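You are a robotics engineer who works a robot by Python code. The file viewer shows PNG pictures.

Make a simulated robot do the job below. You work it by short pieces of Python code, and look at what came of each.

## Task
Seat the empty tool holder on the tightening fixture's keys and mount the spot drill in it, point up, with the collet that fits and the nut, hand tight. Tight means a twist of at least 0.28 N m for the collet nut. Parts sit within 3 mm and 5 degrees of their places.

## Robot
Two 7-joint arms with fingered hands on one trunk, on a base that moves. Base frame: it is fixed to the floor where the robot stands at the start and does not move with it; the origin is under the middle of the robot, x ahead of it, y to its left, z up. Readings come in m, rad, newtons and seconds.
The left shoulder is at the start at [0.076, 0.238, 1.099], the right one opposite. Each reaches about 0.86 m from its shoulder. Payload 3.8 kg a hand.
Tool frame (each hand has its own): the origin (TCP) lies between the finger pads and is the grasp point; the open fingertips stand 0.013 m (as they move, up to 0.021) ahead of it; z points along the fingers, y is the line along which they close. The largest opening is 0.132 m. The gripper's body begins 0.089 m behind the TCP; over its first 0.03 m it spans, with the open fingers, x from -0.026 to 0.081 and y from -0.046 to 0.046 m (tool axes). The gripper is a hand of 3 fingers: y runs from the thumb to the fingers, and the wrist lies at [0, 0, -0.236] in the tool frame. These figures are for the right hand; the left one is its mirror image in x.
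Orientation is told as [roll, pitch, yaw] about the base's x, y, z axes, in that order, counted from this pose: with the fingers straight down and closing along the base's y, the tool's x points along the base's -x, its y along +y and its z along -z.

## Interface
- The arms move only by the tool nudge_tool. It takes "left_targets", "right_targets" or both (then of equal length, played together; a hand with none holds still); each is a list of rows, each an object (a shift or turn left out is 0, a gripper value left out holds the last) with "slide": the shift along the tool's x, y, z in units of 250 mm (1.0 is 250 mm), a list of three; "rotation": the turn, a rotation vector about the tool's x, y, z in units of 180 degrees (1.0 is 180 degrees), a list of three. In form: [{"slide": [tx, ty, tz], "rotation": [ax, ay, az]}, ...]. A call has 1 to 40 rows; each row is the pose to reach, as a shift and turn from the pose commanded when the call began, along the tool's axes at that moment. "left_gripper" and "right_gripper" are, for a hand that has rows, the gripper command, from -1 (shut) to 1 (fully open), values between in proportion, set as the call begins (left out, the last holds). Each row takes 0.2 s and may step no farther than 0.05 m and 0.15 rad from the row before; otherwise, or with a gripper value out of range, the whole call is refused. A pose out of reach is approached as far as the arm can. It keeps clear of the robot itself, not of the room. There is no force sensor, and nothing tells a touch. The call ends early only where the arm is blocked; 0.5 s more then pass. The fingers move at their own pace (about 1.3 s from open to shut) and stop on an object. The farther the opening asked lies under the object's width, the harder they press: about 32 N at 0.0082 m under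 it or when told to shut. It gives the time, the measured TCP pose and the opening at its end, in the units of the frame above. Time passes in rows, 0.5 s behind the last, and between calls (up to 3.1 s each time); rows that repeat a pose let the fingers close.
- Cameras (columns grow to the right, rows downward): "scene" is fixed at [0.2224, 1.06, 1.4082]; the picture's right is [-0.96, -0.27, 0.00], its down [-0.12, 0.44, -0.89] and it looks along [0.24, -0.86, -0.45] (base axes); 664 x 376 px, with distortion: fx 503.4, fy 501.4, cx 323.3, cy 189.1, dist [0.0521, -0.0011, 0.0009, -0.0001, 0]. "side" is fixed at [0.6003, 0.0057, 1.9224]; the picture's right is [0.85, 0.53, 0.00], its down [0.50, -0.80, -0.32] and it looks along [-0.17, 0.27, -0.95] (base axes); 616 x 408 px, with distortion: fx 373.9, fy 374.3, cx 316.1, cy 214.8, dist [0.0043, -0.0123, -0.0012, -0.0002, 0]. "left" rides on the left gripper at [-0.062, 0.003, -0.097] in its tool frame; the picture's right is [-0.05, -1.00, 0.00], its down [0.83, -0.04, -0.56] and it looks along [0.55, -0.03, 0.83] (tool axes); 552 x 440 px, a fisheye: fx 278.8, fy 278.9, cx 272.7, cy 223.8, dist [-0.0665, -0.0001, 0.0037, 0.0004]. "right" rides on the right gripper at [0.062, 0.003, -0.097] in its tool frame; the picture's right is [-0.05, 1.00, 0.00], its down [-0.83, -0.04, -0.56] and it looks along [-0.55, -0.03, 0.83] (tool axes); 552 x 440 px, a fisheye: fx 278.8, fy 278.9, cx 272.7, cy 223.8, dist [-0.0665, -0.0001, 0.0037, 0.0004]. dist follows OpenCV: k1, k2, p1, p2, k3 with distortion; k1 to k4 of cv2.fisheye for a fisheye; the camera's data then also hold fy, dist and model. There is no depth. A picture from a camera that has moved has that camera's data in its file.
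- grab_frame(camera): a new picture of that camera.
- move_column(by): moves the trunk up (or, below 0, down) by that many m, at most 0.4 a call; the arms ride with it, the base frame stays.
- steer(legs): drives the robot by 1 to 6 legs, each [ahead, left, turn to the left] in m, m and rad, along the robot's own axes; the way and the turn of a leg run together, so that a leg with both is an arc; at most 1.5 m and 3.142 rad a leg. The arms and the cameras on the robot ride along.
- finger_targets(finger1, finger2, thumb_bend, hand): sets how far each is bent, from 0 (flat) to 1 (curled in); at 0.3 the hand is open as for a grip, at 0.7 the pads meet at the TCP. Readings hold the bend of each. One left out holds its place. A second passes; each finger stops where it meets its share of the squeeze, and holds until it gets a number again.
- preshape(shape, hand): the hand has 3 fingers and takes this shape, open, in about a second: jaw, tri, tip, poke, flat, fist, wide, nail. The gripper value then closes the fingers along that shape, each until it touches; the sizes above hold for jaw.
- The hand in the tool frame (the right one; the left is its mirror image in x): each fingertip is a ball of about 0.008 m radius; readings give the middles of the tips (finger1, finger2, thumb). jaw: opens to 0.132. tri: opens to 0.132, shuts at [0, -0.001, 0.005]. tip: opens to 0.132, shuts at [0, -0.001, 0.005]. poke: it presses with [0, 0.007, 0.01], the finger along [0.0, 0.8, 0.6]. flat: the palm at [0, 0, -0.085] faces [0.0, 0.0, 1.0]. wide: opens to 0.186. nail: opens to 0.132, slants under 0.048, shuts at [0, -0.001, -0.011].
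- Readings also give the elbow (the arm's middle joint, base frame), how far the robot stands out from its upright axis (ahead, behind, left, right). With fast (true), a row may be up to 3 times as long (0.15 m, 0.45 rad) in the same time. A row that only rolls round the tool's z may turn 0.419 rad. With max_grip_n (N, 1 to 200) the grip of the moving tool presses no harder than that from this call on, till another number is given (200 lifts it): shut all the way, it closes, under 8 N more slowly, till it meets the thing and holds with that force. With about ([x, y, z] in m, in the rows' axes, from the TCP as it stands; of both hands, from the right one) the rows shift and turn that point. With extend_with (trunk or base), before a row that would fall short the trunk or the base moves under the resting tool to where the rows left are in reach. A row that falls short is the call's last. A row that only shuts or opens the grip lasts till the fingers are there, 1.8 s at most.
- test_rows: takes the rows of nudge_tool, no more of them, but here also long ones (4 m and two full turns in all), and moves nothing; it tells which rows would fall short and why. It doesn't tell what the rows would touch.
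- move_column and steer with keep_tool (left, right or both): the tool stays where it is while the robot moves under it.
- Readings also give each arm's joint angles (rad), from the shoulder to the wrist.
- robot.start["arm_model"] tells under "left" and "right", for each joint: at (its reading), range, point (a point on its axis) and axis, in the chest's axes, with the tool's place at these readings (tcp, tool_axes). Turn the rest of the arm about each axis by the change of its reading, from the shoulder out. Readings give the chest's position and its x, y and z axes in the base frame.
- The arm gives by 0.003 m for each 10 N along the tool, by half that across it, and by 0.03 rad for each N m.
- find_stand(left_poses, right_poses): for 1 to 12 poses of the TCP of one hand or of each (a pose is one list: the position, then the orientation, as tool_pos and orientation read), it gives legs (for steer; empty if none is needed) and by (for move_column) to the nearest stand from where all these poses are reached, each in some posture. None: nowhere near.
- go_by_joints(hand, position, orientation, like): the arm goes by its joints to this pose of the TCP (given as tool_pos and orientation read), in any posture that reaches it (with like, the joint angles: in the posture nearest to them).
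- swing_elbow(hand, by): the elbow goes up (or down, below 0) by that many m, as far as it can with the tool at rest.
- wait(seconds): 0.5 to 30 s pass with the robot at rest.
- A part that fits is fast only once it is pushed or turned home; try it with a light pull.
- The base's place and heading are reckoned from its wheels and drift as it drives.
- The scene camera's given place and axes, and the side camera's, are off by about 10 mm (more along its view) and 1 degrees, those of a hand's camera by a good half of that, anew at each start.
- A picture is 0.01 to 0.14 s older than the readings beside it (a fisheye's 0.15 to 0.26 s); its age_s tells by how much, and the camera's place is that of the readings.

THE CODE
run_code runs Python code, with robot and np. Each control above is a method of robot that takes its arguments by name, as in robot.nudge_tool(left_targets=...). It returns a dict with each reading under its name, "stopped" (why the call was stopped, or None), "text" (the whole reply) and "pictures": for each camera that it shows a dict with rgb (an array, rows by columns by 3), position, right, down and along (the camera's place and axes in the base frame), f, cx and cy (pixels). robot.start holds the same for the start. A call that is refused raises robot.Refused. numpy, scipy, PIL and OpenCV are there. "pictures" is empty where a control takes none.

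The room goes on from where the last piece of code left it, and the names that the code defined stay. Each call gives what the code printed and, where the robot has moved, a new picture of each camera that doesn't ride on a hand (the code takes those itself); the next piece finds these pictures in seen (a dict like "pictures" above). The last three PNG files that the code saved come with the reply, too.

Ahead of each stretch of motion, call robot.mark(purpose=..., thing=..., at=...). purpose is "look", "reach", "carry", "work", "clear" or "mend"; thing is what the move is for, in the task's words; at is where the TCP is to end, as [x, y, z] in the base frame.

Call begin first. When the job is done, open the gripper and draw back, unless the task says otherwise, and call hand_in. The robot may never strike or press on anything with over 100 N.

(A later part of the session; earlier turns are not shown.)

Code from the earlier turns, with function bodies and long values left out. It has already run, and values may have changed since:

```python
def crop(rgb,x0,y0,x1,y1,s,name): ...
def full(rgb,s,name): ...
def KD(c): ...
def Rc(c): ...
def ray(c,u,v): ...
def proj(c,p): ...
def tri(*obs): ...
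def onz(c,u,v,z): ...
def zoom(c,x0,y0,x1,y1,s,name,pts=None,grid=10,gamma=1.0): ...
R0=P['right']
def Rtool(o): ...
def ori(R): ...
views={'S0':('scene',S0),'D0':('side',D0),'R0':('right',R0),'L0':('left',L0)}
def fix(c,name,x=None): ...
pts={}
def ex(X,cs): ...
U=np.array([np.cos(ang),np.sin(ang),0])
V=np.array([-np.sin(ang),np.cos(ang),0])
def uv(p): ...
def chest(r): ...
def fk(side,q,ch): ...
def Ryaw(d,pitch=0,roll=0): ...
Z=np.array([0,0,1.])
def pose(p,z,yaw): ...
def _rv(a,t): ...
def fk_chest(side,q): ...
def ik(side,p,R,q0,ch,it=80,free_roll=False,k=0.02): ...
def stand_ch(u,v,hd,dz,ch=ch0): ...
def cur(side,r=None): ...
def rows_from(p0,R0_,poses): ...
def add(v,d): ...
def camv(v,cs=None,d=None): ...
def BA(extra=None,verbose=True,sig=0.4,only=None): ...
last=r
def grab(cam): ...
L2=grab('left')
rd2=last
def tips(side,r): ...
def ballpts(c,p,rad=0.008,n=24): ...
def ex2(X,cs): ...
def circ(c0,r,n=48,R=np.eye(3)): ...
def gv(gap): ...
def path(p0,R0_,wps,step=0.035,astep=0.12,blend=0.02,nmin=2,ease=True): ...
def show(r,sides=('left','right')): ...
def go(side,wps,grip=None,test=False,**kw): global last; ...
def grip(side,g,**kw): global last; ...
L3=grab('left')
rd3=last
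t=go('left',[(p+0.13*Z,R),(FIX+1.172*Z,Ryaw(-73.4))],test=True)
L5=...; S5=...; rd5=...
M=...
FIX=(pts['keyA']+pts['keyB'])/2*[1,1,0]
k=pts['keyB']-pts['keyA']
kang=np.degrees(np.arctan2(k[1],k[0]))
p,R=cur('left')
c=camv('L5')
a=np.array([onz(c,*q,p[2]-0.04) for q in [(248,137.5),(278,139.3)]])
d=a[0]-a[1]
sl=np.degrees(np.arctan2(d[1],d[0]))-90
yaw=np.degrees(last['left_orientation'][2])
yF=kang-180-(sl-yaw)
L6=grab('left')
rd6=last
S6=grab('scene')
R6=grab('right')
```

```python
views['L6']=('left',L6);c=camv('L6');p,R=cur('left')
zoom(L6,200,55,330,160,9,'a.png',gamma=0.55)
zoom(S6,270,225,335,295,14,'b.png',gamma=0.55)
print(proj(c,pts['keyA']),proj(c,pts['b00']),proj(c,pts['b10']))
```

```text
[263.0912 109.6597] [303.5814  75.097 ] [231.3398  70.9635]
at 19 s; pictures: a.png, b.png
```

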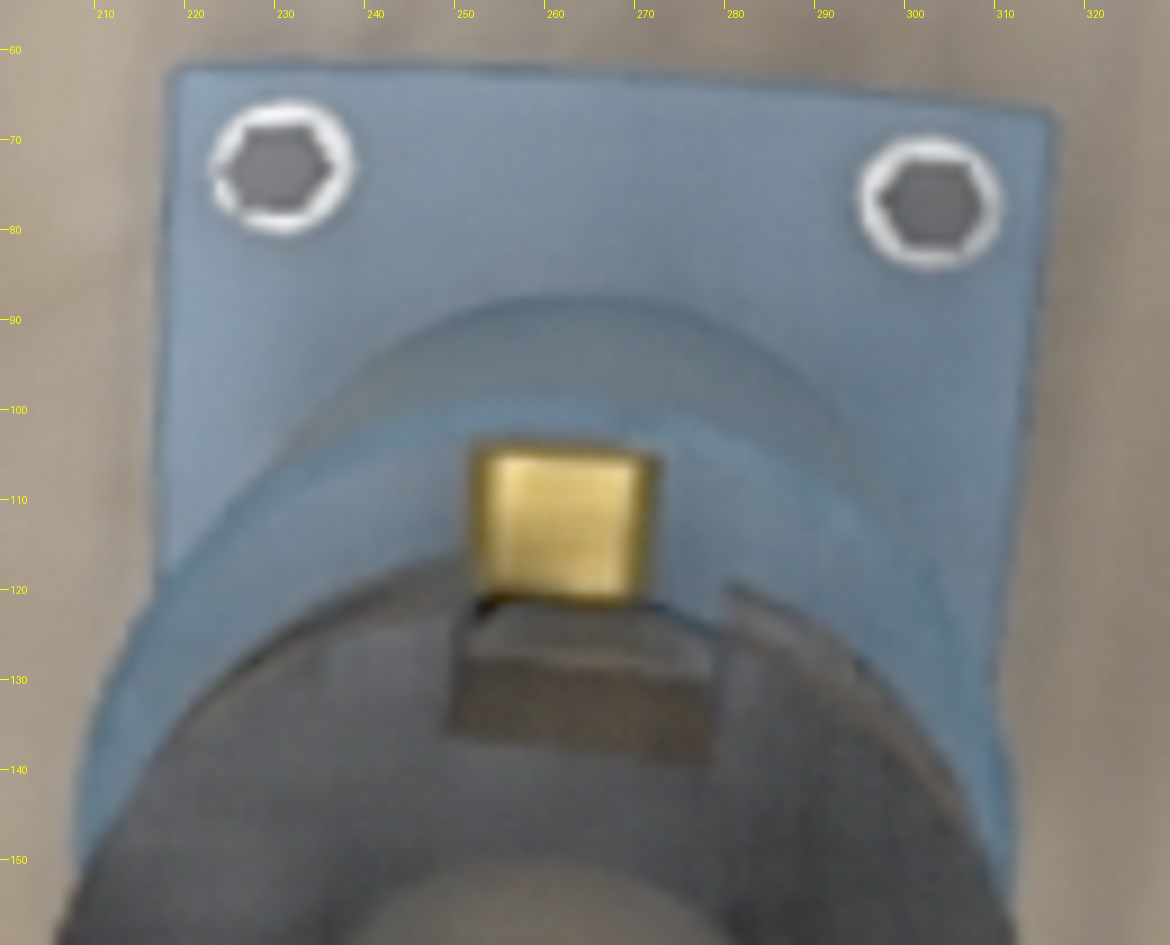

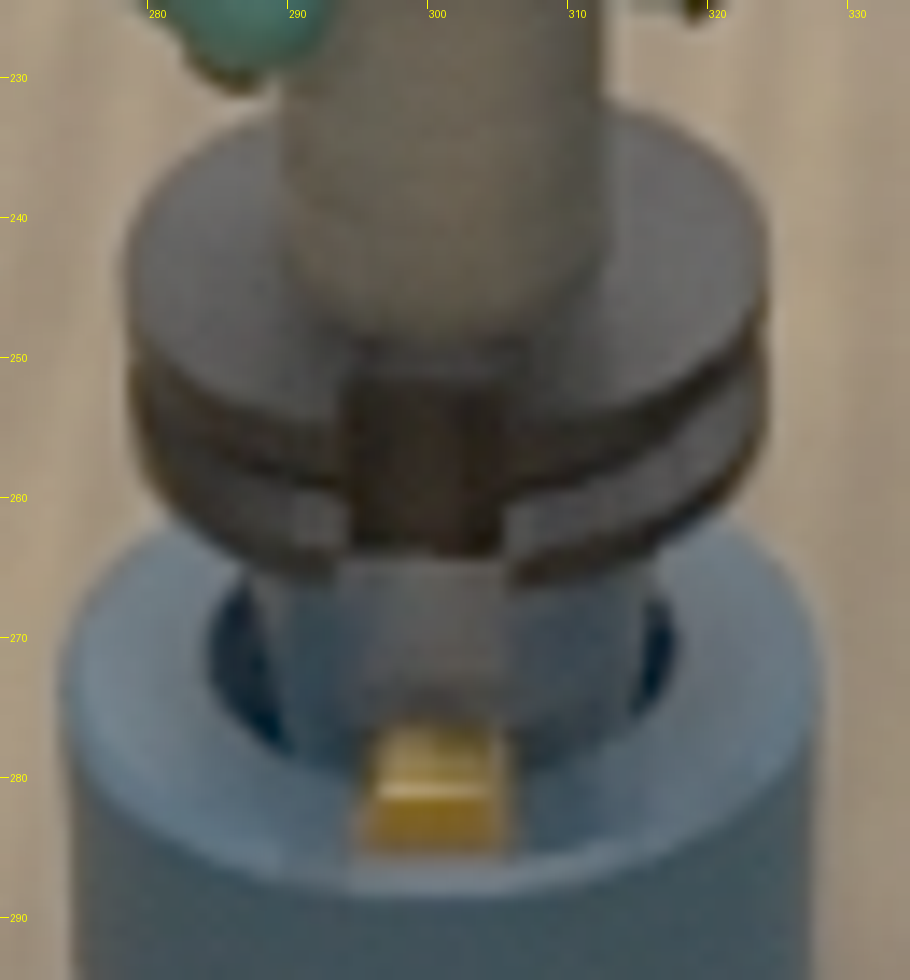

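```python
add('L6',{'keyA':(262.2,112.6),'b00':(303,77.3),'b10':(230.3,73.2),'pl00':(317.3,67),'tray01':(167.2,69),'tray11':(121,75.3),'c6':(128.7,47.7)})
BA(ex2,only=['keyA','keyB','b00','c6','tray01','tray11'])
FIX=(pts['keyA']+pts['keyB'])/2*[1,1,0];c=camv('L6');cs_=camv('S0')
zb=p[2]-0.059
f=lambda q:np.round(uv(q-FIX)*1000,1)
print('A key',f(onz(c,251.5,112,.994)),f(onz(c,272.7,113,.994)))
print('A slot bottom',f(onz(c,251.7,116,zb)),f(onz(c,280.3,119,zb)))
print('A slot top',f(onz(c,248.6,136.5,zb+.019)),f(onz(c,278.5,139.7,zb+.019)))
print('B key',f(onz(cs_,295.2,285.5,.988)),f(onz(cs_,306,285.5,.988)))
print('B slot',f(onz(cs_,293.5,266,zb)),f(onz(cs_,305.6,266.3,zb)))
print('flange',f(onz(cs_,278.3,243.5,zb+.019)),f(onz(cs_,324.4,243.5,zb+.019)))
print('tcp',f(p))
```

```text
keyA [0.4041 0.4575 0.9962] [0.8 0.8 1.1] {'S0': (0.2, -0.1), 'D0': (-0.0, -0.2), 'R0': (-0.1, 0.3), 'R1': (-0.1, -0.1), 'L1': (-0.1, -0.1), 'L5': (-0.2, -0.0), 'L6': (0.0, -0.0)}
keyB [0.3873 0.514  0.9962] [0.7 0.7 1. ] {'S0': (0.0, 0.1), 'D0': (-0.1, 0.0), 'R0': (0.0, 0.2), 'L0': (0.1, 0.1), 'R1': (-0.2, 0.3), 'L1': (-0.1, -0.0), 'L2': (0.0, 0.2), 'L5': (-0.0, -0.0)}
b00 [0.3764 0.4257 0.8952] [0.9 0.9 1.3] {'D0': (-0.1, 0.0), 'R0': (-0.2, 0.2), 'L0': (-0.2, -0.3), 'R1': (0.2, -0.1), 'L1': (-0.1, 0.2), 'L6': (0.1, -0.1)}
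c6 [0.5558 0.4387 0.9182] [1.  1.  1.2] {'S0': (0.0, -0.1), 'D0': (0.1, 0.0), 'R1': (-0.0, -0.1), 'L2': (0.0, -0.0), 'L3': (-0.3, -0.1), 'L6': (0.1, -0.1)}
tray01 [0.5137 0.4577 0.8924] [1.  0.9 1.3] {'S0': (-0.3, -0.0), 'D0': (0.1, -0.1), 'R1': (0.0, 0.2), 'L2': (-0.0, 0.1), 'L6': (0.2, -0.1)}
tray11 [0.5711 0.4743 0.8924] [1.  1.  1.3] {'S0': (0.0, 0.3), 'D0': (-0.1, 0.0), 'R1': (-0.2, -0.2), 'L2': (0.1, 0.2), 'L6': (-0.4, 0.1)}
scene [ 0.0125 -0.0013  0.0209  0.0158  0.0127 -0.0023] [0.0017 0.0014 0.0018 0.0023 0.0026 0.0028]
side [-0.0003  0.0054 -0.0011  0.0034  0.0016  0.0024] [0.0043 0.0051 0.0038 0.0048 0.0041 0.0029]
left [ 0.0067  0.0023 -0.0039  0.0003 -0.0004  0.0031] [0.0008 0.0008 0.0009 0.0025 0.0023 0.0024]
right [ 0.0009  0.0045 -0.0034  0.005  -0.0038  0.009 ] [0.0018 0.002  0.0016 0.0037 0.0036 0.0033]
R0 [ 0.0011  0.0007 -0.0007  0.0009 -0.0016 -0.0022]
L0 [ 0.0019  0.0027  0.0005  0.0006  0.0017 -0.0004]
R1 [ 0.      0.0002 -0.      0.0005 -0.0003  0.0009]
L1 [ 0.0001 -0.      0.0001 -0.0001  0.0001  0.0005]
L2 [ 0.0005 -0.0003  0.0003  0.0015  0.0004 -0.0004]
L3 [-0.0002  0.0009 -0.0006 -0.002   0.0005  0.0005]
L5 [-0.0003  0.0001  0.0002 -0.0002 -0.0007 -0.0005]
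L6 [ 0.0001 -0.0005 -0.      0.0008 -0.0003  0.0003]
A key [  7.2 -29.1 994. ] [ -6.9 -29.2 994. ]
A slot bottom [   5.5  -30.8 1016.5] [ -11.2  -30.  1016.5]
A slot top [   5.5  -23.2 1035.5] [ -10.3  -22.4 1035.5]
B key [  7.4  32.7 988. ] [ -7.   32.9 988. ]
B slot [   9.3   28.6 1016.5] [  -6.7   29.5 1016.5]
flange [  30.2    3.3 1035.5] [ -31.8    3.8 1035.5]
tcp [  -1.7   -1.8 1075.5]
at 19 s; pictures: none, as the robot has not moved
```

```python
p,R=cur('left');R2=_rv(Z,np.radians(3.3))@R;d=0.0007*U+0.001*V
r=go('left',[(p+d-0.010*Z,R2),(p+d-0.0295*Z,R2)],step=0.005,astep=0.03,blend=0.002)
L7=grab('left');zoom(L7,190,55,340,280,5,'a.png',gamma=0.55);rd7=last
S7=grab('scene');zoom(S7,265,200,340,300,11,'b.png',gamma=0.55)
```

```text
t 20.8 stopped None
left [0.3961, 0.4855, 1.0496] [ -0.23  -0.29 -69.04] gap 0.0227 bend [0.65, 0.64, 0.63] q [2.131, 1.133, -1.705, 1.936, -1.15, 1.351, -1.932] 
  tips [[-0.012, 0.0171, 0.0055], [0.0127, 0.0181, 0.0055], [-0.0003, -0.0207, 0.0035]]
at 21 s; pictures: scene, side, a.png, b.png
```

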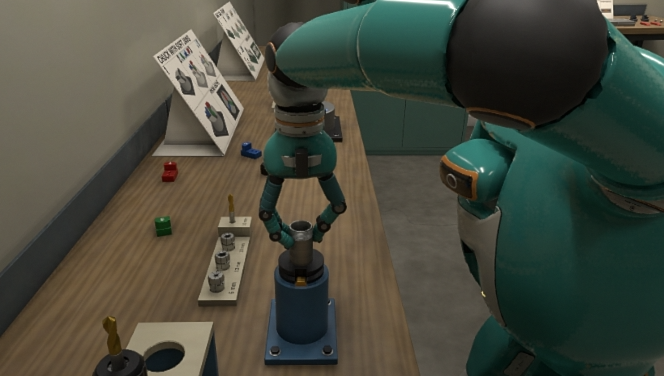

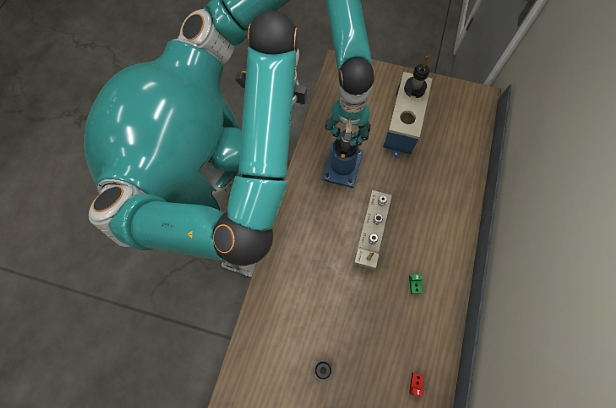

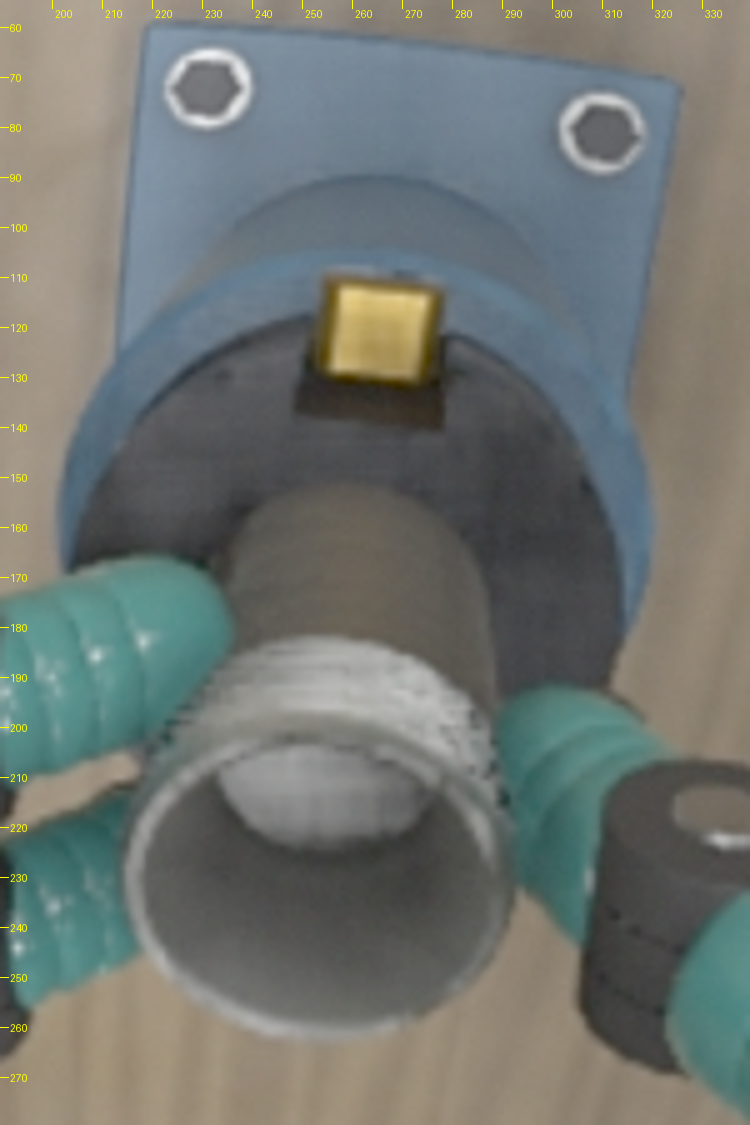

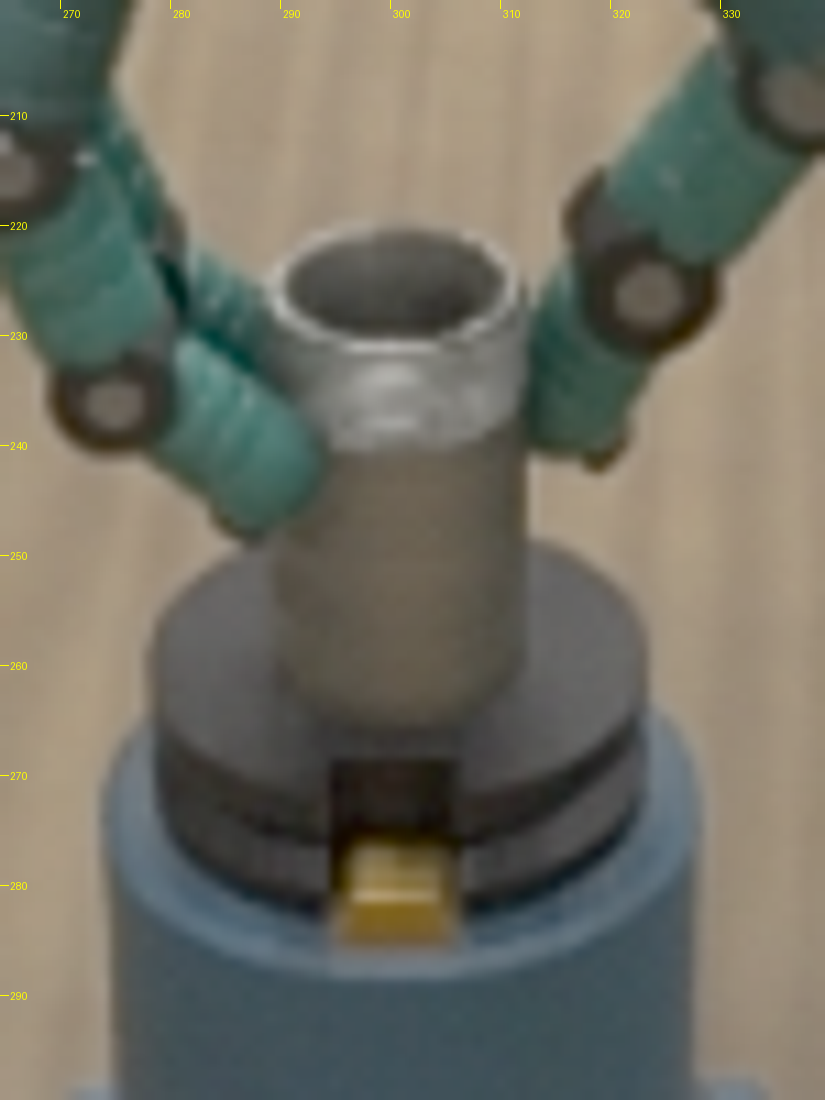

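```python
def UV(u,v,z): return u*U+v*V+z*Z
COL=pts['c10']*[1,1,0];DRI=pts['dtip']*[1,1,0];NUT=pts['nut']*[1,1,0]
print(uv(FIX),uv(pts['c10']),uv(pts['dtip']),uv(pts['nut']))
p,R=cur('left');LRET=UV(0.35,0.47,1.15)
t=go('left',[(p+0.06*Z,R),(LRET,Ryaw(-100))],test=True)
def Rside(phi,pitch=5):
    a=np.radians(phi);b=np.radians(pitch);h=np.array([np.cos(a),np.sin(a),0])
    z=h*np.cos(b)-Z*np.sin(b);x=h*np.sin(b)+Z*np.cos(b);return np.c_[x,np.cross(z,x),z]
p0,R0_=cur('right')
seq=[(COL+1.0*Z,Ryaw(-73.5)),(COL+.917*Z,Ryaw(-73.5)),(COL+1.0*Z,Ryaw(-73.5)),(FIX+1.13*Z+0.05*U-0.08*V,Ryaw(-73.5)),(FIX+1.12*Z,Ryaw(-73.5)),(FIX+1.07*Z,Ryaw(-73.5)),(FIX+1.13*Z,Ryaw(-73.5)),(UV(0.60,0.02,1.05),Rside(60,20)),(DRI+.95*Z,Rside(60)),(DRI+1.05*Z,Rside(60)),(FIX+1.16*Z,Rside(80)),(FIX+1.10*Z,Rside(80))]
print(robot.test_rows(right_targets=rows_from(p0,R0_,seq))['text'])
ch=chest(last);q=np.array(last['right_joint angles']);pp,RR=p0,R0_
for w in seq:
    for a,b in path(pp,RR,[w],ease=False): q,e,m=ik('right',a,b,q,ch,it=14)
    pp,RR=w;P_=fk('right',q,ch)[2];print(np.round(q,2),'%.3f'%e,'elbow',np.round(uv(P_[3]),2),'wrist',np.round(uv(P_[5]),2))
```

```text
[0.5174 0.3534 0.    ] [0.6574 0.1424 0.9181] [0.657  0.0813 0.973 ] [ 0.6122 -0.2259  0.9054]
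10 every row is in reach
left fingertips at the last pose, as now bent (base frame): [[0.216, 0.535, 1.142], [0.221, 0.558, 1.142], [0.182, 0.553, 1.143]]
right hand would fall short: row 5, 6, 7, 8 (row 5: the arm would meet the other arm; short by 0.09 m and 0.0 rad; another posture of the arm reaches the last pose; with extend_with the robot looks for a place from which the rows are in reach)
right fingertips at the last pose, as now bent (base frame): [[0.469, 0.479, 1.111], [0.469, 0.477, 1.087], [0.322, 0.503, 1.099]]
[ 1.99  0.62 -1.69  1.16  1.99 -1.39  0.88] 0.000 elbow [ 0.45 -0.07  1.28] wrist [0.66 0.14 1.24]
[ 1.85  0.57 -1.71  1.16  1.89 -1.27  0.9 ] 0.000 elbow [ 0.46 -0.07  1.23] wrist [0.66 0.14 1.15]
[ 1.96  0.62 -1.65  1.16  1.95 -1.42  0.89] 0.000 elbow [ 0.45 -0.07  1.27] wrist [0.66 0.14 1.24]
[ 2.24  0.43 -1.54  1.13  2.11 -1.59  1.14] 0.000 elbow [0.42 0.01 1.34] wrist [0.57 0.27 1.37]
[ 2.29  0.24 -1.51  1.05  2.14 -1.57  1.26] 0.000 elbow [0.4  0.08 1.34] wrist [0.52 0.35 1.36]
[ 2.22  0.24 -1.54  1.14  2.09 -1.48  1.31] 0.000 elbow [0.42 0.07 1.32] wrist [0.52 0.35 1.31]
[ 2.3   0.24 -1.49  1.03  2.13 -1.6   1.26] 0.000 elbow [0.4  0.08 1.34] wrist [0.52 0.35 1.37]
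[ 1.03  1.61 -1.02  2.24  0.55 -0.18  2.59] 0.000 elbow [ 0.24 -0.34  1.21] wrist [ 0.44 -0.13  1.13]
[ 0.59  0.96 -0.68  1.88  0.24 -0.07  2.32] 0.000 elbow [ 0.26 -0.28  1.  ] wrist [ 0.49 -0.08  0.97]
[ 0.73  1.12 -0.65  2.05  0.45 -0.23  2.33] 0.000 elbow [ 0.28 -0.3   1.06] wrist [ 0.49 -0.08  1.07]
[ 1.13  0.49 -0.74  2.21  0.52 -0.85  2.22] 0.000 elbow [ 0.41 -0.11  1.03] wrist [0.41 0.14 1.18]
[ 0.98  0.48 -0.8   2.18  0.42 -0.74  2.15] 0.000 elbow [ 0.38 -0.12  0.98] wrist [0.41 0.14 1.12]
at 21 s; pictures: scene, side
```

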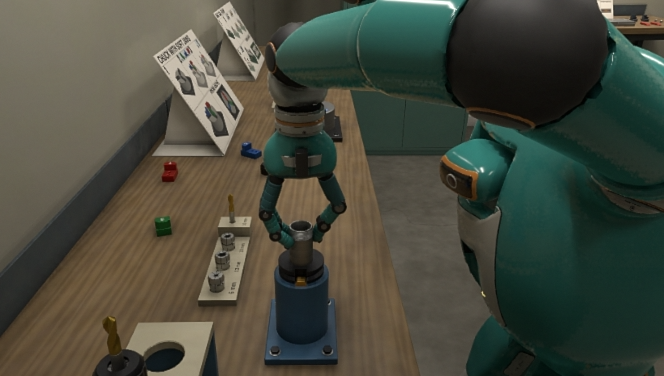

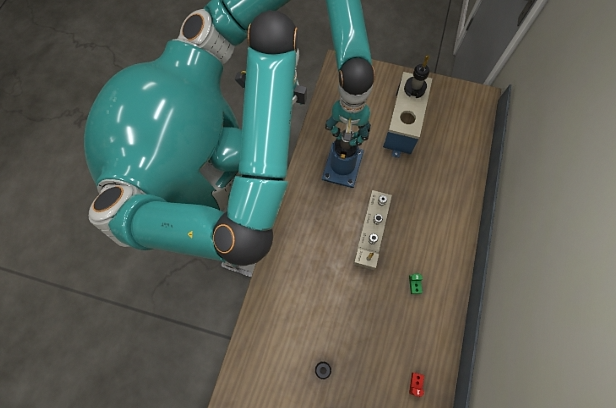

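```python
robot.mark(purpose="clear",thing="empty tool holder",at=[float(x) for x in LRET])
r=grip('left',gv(0.056))
p,R=cur('left')
r=go('left',[(p+0.065*Z,R),(LRET,Ryaw(-100))],step=0.035,blend=0.02)
L8=grab('left');R8=grab('right');S8=grab('scene');D8=grab('side');rd8=last
robot.mark(purpose="reach",thing="10 mm collet",at=[float(COL[0]),float(COL[1]),0.917])
r=go('right',[(COL+1.06*Z-0.01*U,Ryaw(-73.5)),(COL+0.995*Z,Ryaw(-73.5))],grip=gv(0.04),step=0.04,astep=0.14,blend=0.03)
R9=grab('right');rd9=last
full(L8['rgb'],2,'a.png');full(R9['rgb'],2,'b.png');zoom(S8,265,200,340,300,11,'c.png',gamma=0.55)
```

```text
t 22.0 stopped None
left [0.3952, 0.4847, 1.0471] [ -0.11  -0.17 -69.04] gap 0.0552 bend [0.53, 0.53, 0.53] q [2.126, 1.133, -1.707, 1.937, -1.155, 1.347, -1.929] 
  tips [[-0.0119, 0.0343, 0.0049], [0.0117, 0.0358, 0.0055], [-0.0001, -0.0367, 0.003]]
t 24.6 stopped None
left [0.2026, 0.5504, 1.1499] [  -0.06   -0.11 -100.21] gap 0.0554 bend [0.53, 0.53, 0.53] q [2.239, 1.747, -1.442, 2.367, -0.894, 1.695, -2.498] 
  tips [[-0.0129, 0.036, 0.005], [0.0117, 0.0358, 0.0055], [-0.0001, -0.0367, 0.003]]
t 28.1 stopped None
right [0.5889, 0.3239, 0.9943] [ -0.29  -0.23 -73.45] gap 0.0405 bend [0.58, 0.58, 0.58] q [1.857, 0.593, -1.545, 1.127, 1.852, -1.463, 0.887] 
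  tips [[0.0123, 0.0274, 0.0055], [-0.0116, 0.0278, 0.0048], [0.0004, -0.0289, 0.0045]]
at 28 s; pictures: scene, side, a.png, b.png, c.png
```

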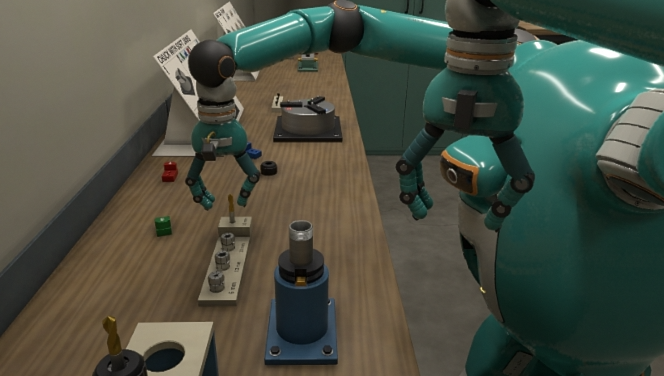

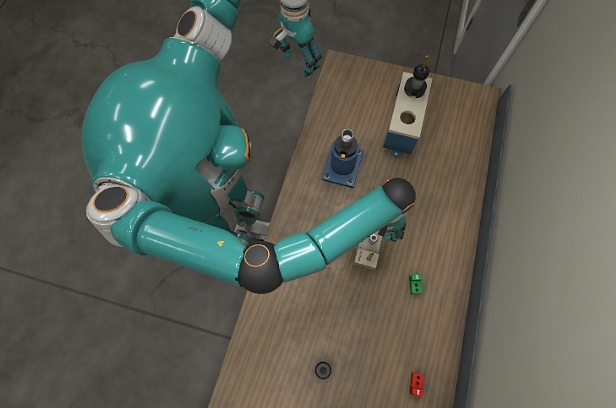

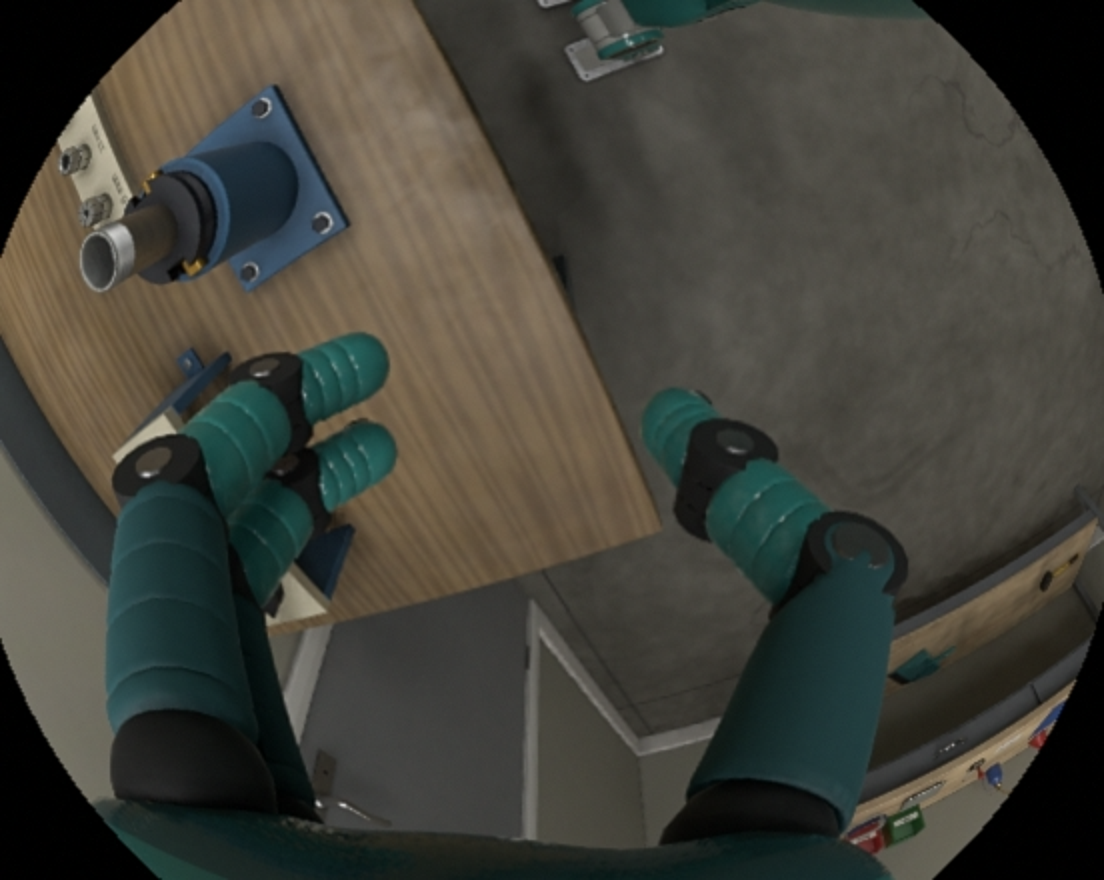

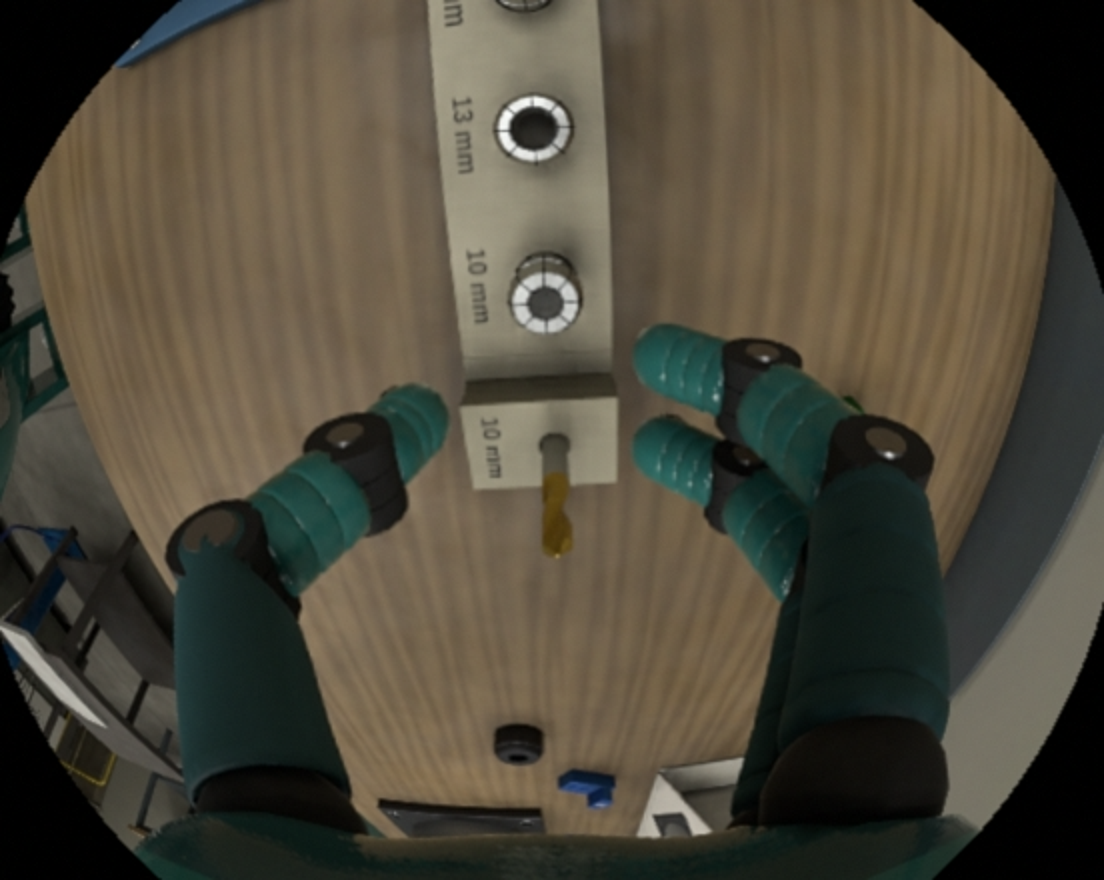

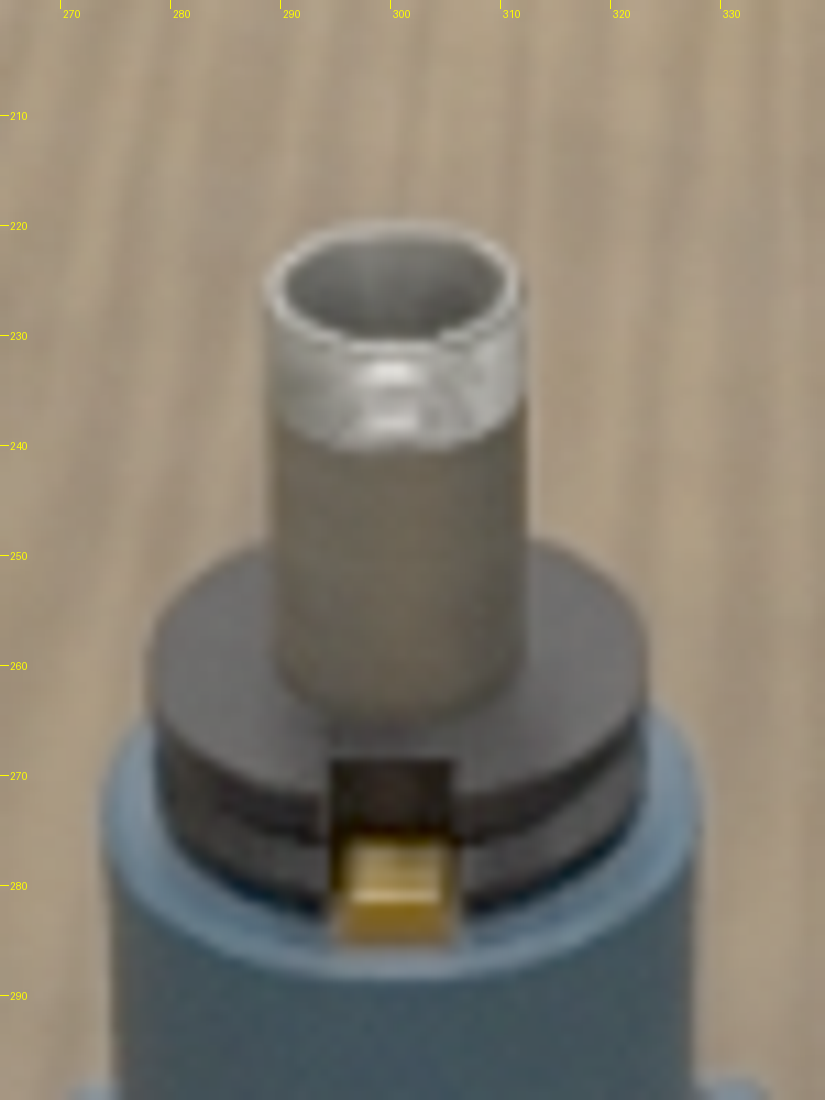

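```python
views['R9']=('right',R9);views['L8']=('left',L8);views['R8']=('right',R8);tp9=tips('right',rd9);c=camv('R9')
zoom(R9,225,35,320,175,8,'a.png',gamma=0.8,pts=proj(c,np.array([pts[n] for n in('c10','c13')])))
zoom(R9,180,150,370,290,6,'b.png',gamma=0.7,pts=np.vstack([ballpts(c,p,0.0075) for p in tp9]))
zoom(L8,20,35,180,155,7,'c.png',gamma=0.7)
```

```text
at 28 s; pictures: a.png, b.png, c.png
```

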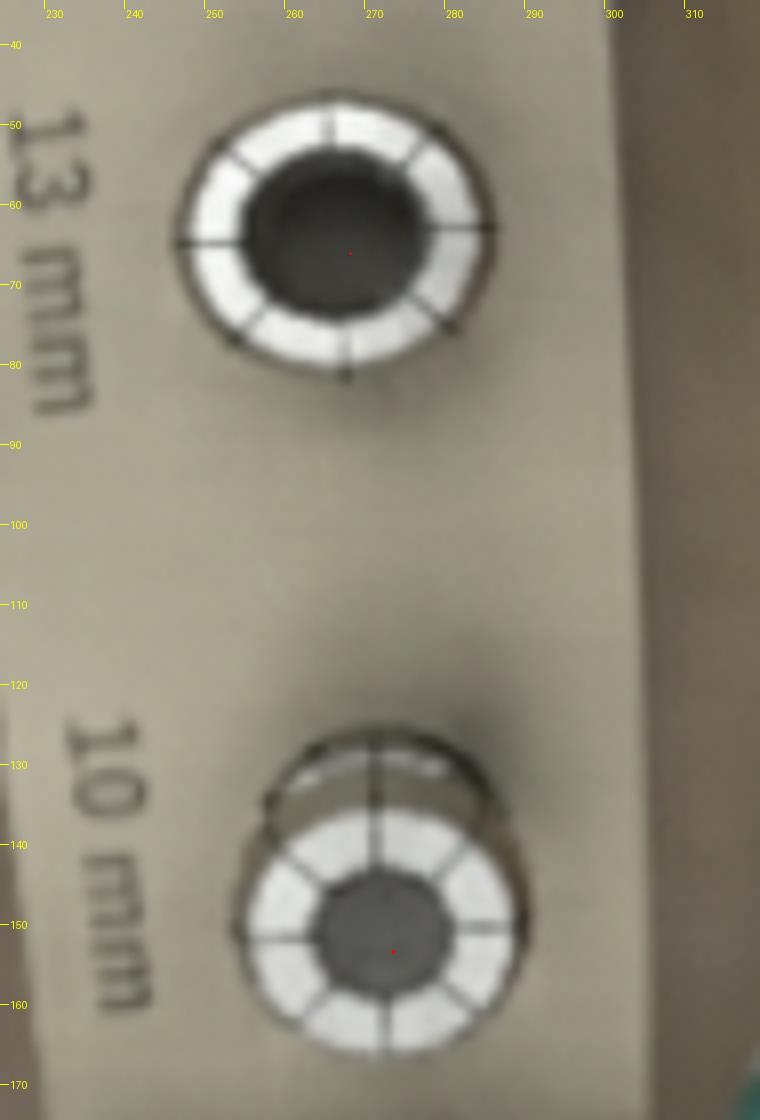

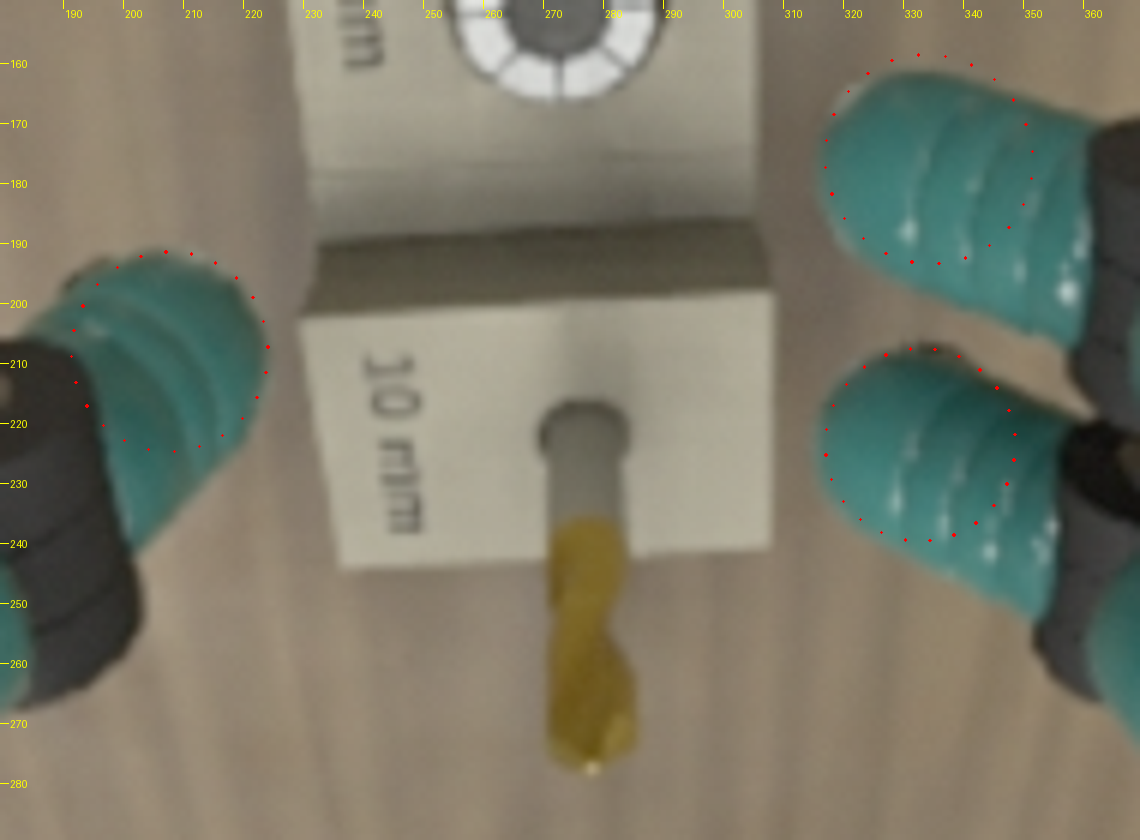

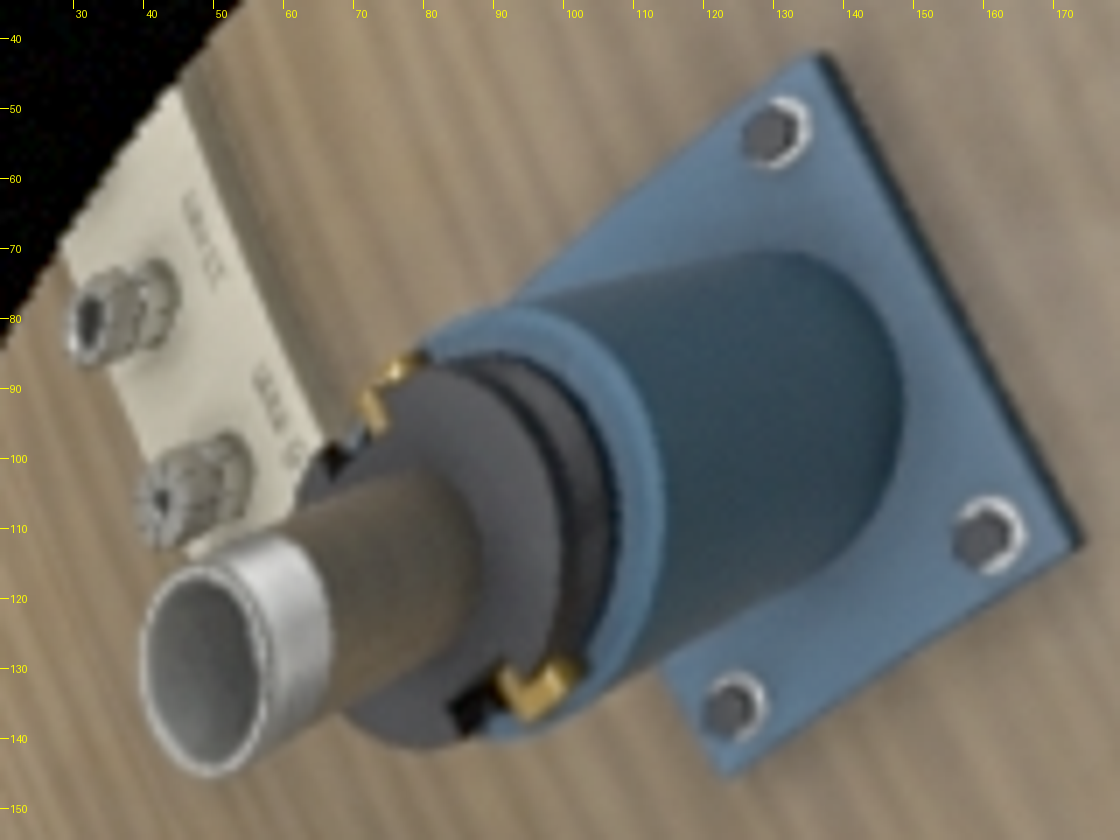

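```python
zoom(R8,305,125,415,240,8,'a.png',gamma=0.7)
zoom(D8,325,120,365,165,18,'b.png',gamma=0.7)
zoom(R9,235,350,285,390,16,'c.png',gamma=0.5)
```

```text
at 28 s; pictures: a.png, b.png, c.png
```

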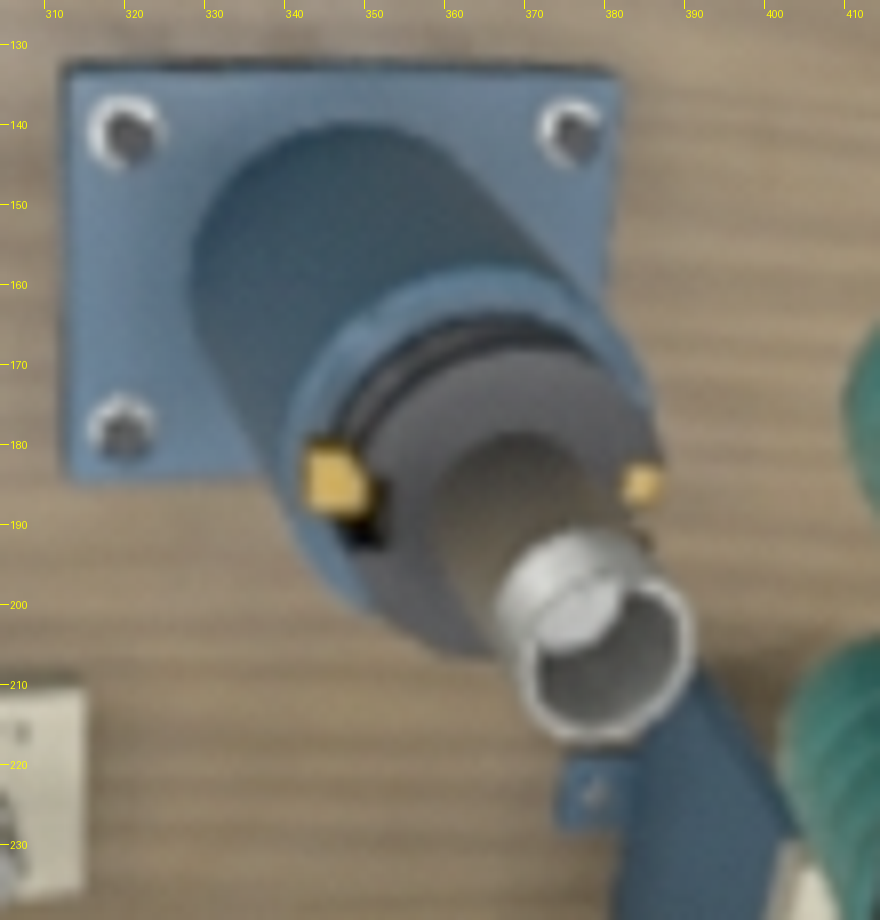

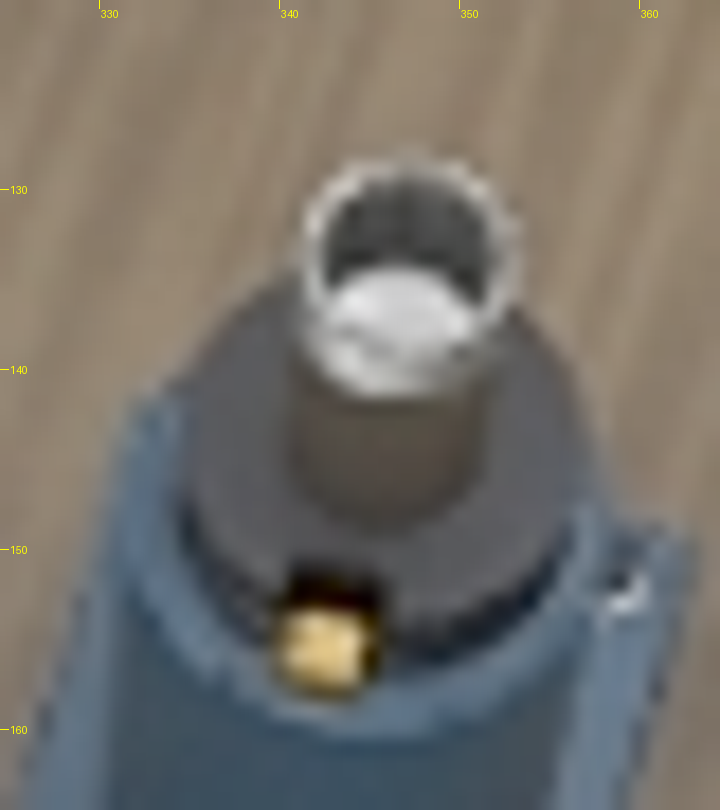

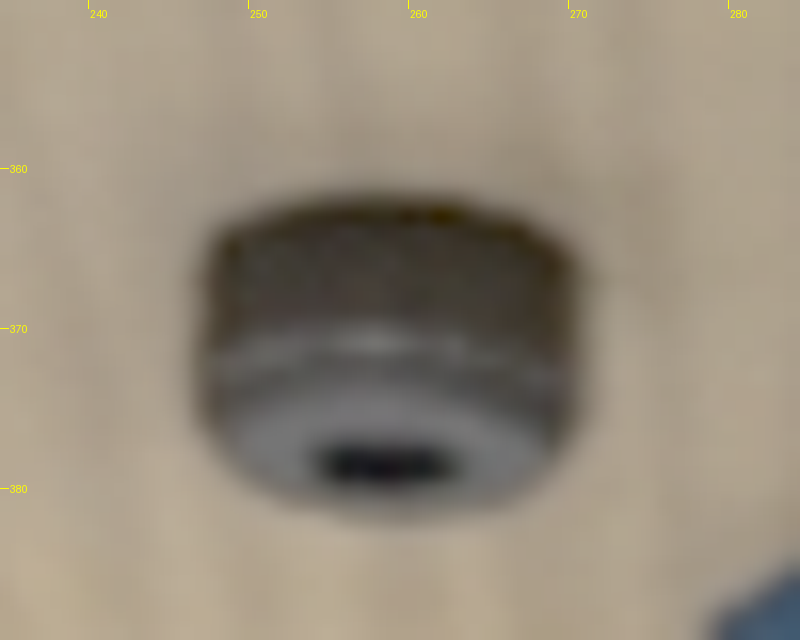

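```python
for nm,cam,rd,s in [('L2',L2,rd2,'left'),('L3',L3,rd3,'left'),('L5',L5,rd5,'left'),('L6',L6,rd6,'left'),('R8',R8,rd8,'right'),('R9',R9,rd9,'right'),('R0',R0,robot.start,'right')]:
    p,R=cur(s,rd);print(nm,R.T@(cam['position']-p),(R.T@Rc(cam)).T.ravel())
add('R9',{'c10':(272.3,151.1),'c13':(266.6,63.9),'dtip':(278.2,277.6),'blk00':(236,244.3),'blk10':(308,241),'nut':(258.6,378.6),'blk01':(229.4,202.5),'blk11':(308.6,197.7),'dhole':(276.7,222.5)})
add('S0',{'blk01':(249.4,226.4),'blk11':(217.5,226.4),'dhole':(231.7,221.2),'mouth':(300.6,225.5)})
add('L2',{'blk01':(502.5,115.4),'blk11':(501.2,82.3)})
add('D0',{'mouth':(347.2,133.5)})
add('L8',{'mouth':(49,130.2),'b00':(129.6,53.8),'b01':(159.8,111.3),'b11':(123.7,135.8),'c13':(32.2,80.1),'c6':(42.6,106),'pl00':(135.3,42.3),'pl01':(172.3,113.4)})
add('R8',{'mouth':(380.3,206.8),'b00':(320.3,141.6),'b01':(376.3,141.8),'b10':(320.2,179),'keyA':(346.7,184.6)})
tipobs=[('R9',tp9[0],(333.6,178.5)),('R9',tp9[1],(331.8,223.5)),('R9',tp9[2],(207,208.5))]
def ex3(X,cs):
    r=ex2(X,cs)+[(X[a][2]-X['blk00'][2])/0.0003 for a in('blk01','blk11','dhole')]
    for v,p,q in tipobs: r+=list((proj(camv(v,cs,np.zeros(6)),p)-q)/2.0)
    return r
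BA(ex3,only=['c10','c13','dtip','dhole','nut','mouth','keyA','keyB','blk00','blk01'])
```

```text
L2 [-0.0629  0.0034 -0.0979] [-0.0515 -0.9987 -0.0017  0.8316 -0.042  -0.5537  0.5529 -0.0299  0.8327]
L3 [-0.0623  0.0019 -0.0965] [-0.0518 -0.9987 -0.0008  0.8311 -0.0427 -0.5545  0.5537 -0.0294  0.8322]
L5 [-0.0636  0.002  -0.0975] [-0.052  -0.9986 -0.0006  0.8295 -0.0428 -0.5569  0.5561 -0.0294  0.8306]
L6 [-0.0606  0.0029 -0.0977] [-0.0523 -0.9986  0.0014  0.8307 -0.0443 -0.555   0.5543 -0.0279  0.8318]
R8 [ 0.062   0.0057 -0.0967] [-0.0506  0.9987  0.0025 -0.831  -0.0407 -0.5547 -0.5539 -0.0301  0.832 ]
R9 [ 0.0619  0.0028 -0.0966] [-0.0491  0.9988 -0.0009 -0.8321 -0.0414 -0.5532 -0.5525 -0.0263  0.8331]
R0 [ 0.0626  0.0043 -0.0981] [-0.0535  0.9986  0.0002 -0.8305 -0.0443 -0.5553 -0.5545 -0.0299  0.8317]
keyA [0.404  0.458  0.9966] [0.5 0.5 0.8] {'S0': (0.4, -0.1), 'D0': (-0.0, -0.2), 'R0': (-0.0, 0.3), 'R1': (-0.1, -0.0), 'L1': (-0.2, -0.1), 'L5': (-0.2, 0.1), 'L6': (-0.1, 0.1), 'R8': (-0.4, -0.1)}
keyB [0.3873 0.5142 0.9966] [0.5 0.5 0.8] {'S0': (0.1, 0.2), 'D0': (-0.1, 0.0), 'R0': (0.0, 0.2), 'L0': (0.0, 0.1), 'R1': (-0.3, 0.3), 'L1': (-0.0, -0.0), 'L2': (0.0, 0.2), 'L5': (-0.1, -0.0)}
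nut [ 0.6512 -0.0408  0.9049] [1.3 1.6 1.6] {'S0': (0.0, -0.2), 'D0': (0.4, -0.1), 'R0': (-0.2, -0.1), 'R9': (-0.1, -0.1)}
c13 [0.5724 0.3817 0.918 ] [0.7 0.6 1. ] {'S0': (0.1, -0.2), 'D0': (-0.0, -0.1), 'R1': (-0.1, 0.0), 'L2': (-0.0, 0.2), 'R9': (0.0, -0.0), 'L8': (-0.2, 0.2)}
c10 [0.5894 0.3243 0.918 ] [0.7 0.7 1. ] {'S0': (0.0, -0.2), 'D0': (-0.0, -0.1), 'R1': (-0.0, -0.1), 'L2': (-0.1, 0.0), 'R9': (0.1, 0.0)}
dtip [0.6068 0.2654 0.9728] [0.8 0.9 1.1] {'S0': (-0.1, 0.2), 'D0': (-0.7, 1.0), 'R0': (0.8, 0.0), 'R1': (-0.4, 0.6), 'L2': (0.2, -0.1), 'R9': (-0.1, -0.2)}
blk00 [0.5784 0.2379 0.9135] [0.8 0.9 1.1] {'S0': (0.1, 0.0), 'D0': (-0.1, -0.1), 'R0': (-0.1, 0.1), 'R1': (0.1, 0.2), 'L2': (-0.1, 0.0), 'R9': (-0.0, 0.0)}
blk01 [0.5672 0.276  0.9135] [0.7 0.8 1.1] {'R9': (-0.2, 0.1), 'S0': (-0.4, 0.1), 'L2': (-0.1, -0.2)}
dhole [0.6063 0.2668 0.9135] [0.8 0.9 1.1] {'R9': (0.1, -0.0), 'S0': (0.3, 0.1)}
mouth [0.3958 0.4874 1.0626] [0.6 0.6 0.8] {'S0': (-0.2, -0.1), 'D0': (0.0, -0.2), 'L8': (0.0, -0.1), 'R8': (0.0, -0.1)}
scene [ 0.0124 -0.0025  0.0226  0.0141  0.0122 -0.0047] [0.0013 0.0012 0.0014 0.0017 0.0018 0.0022]
side [0.0009 0.0049 0.0011 0.0038 0.0009 0.0016] [0.004  0.0048 0.0026 0.0045 0.0038 0.0021]
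left [ 0.007   0.0024 -0.0035 -0.0011 -0.      0.001 ] [0.0006 0.0007 0.0008 0.002  0.0017 0.0017]
right [ 0.0012  0.0042 -0.0025  0.0053 -0.0028  0.0097] [0.0006 0.0006 0.0009 0.0023 0.0023 0.0023]
R0 [ 0.0021  0.0013 -0.0005  0.0015 -0.0017 -0.0032]
L0 [0.001  0.0016 0.0005 0.0011 0.0018 0.0004]
R1 [ 0.      0.0003  0.0002  0.0001 -0.0002  0.0005]
L1 [ 0.0002 -0.0002 -0.0001  0.0007  0.0006  0.0005]
L2 [ 0.0004 -0.0006  0.0004  0.0012 -0.0002 -0.0001]
L3 [-0.0004  0.001  -0.0006 -0.0023  0.0002  0.0006]
L5 [-0.0004  0.0001  0.0003 -0.0001 -0.0011 -0.0003]
L6 [-0.0001 -0.0005  0.      0.0009 -0.0006  0.001 ]
R9 [ 0.0001  0.0005  0.     -0.0007  0.      0.0006]
L8 [ 0.0005  0.0004 -0.0001 -0.0008  0.0009 -0.0017]
R8 [-0.0001 -0.0003 -0.      0.0008 -0.0001 -0.    ]
at 28 s; pictures: none, as the robot has not moved
```

```python
COL=pts['c10']*[1,1,0];MOUTH=pts['mouth'].copy()
c=camv('R9')
for a,b in [((263.5,151.5),(281.3,150.6)),((255.3,151.8),(288.8,150.4)),((253.4,151.5),(290.8,150.2))]: print(np.linalg.norm(onz(c,*a,.918)-onz(c,*b,.918)))
print('drill',np.linalg.norm(onz(c,270.8,236,.935)-onz(c,283.8,236,.935)),'hole',np.linalg.norm(onz(c,269.2,222.5,.9135)-onz(c,284.3,222.3,.9135)))
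r=go('right',[(COL-0.0005*U+0.9178*Z,Ryaw(-73.5))],step=0.02)
R10=grab('right');rd10=last;views['R10']=('right',R10)
p,R=cur('right')
zoom(R10,170,130,380,280,5,'a.png',gamma=0.8,pts=np.vstack([proj(camv('R10'),circ(pts['c10'],0.0105)),proj(camv('R10'),circ(p,0.001,8))]))
```

```text
0.011882165712911353
0.022374531729504883
0.024970486027976413
drill 0.009252414553478128 hole 0.01178587736504879
t 29.6 stopped None
right [0.5892, 0.3231, 0.9169] [  0.23   0.34 -73.4 ] gap 0.0405 bend [0.58, 0.58, 0.58] q [1.752, 0.557, -1.595, 1.136, 1.791, -1.33, 0.902] 
  tips [[0.0123, 0.0274, 0.0055], [-0.0116, 0.0278, 0.0048], [0.0004, -0.0289, 0.0045]]
at 30 s; pictures: scene, side, a.png
```

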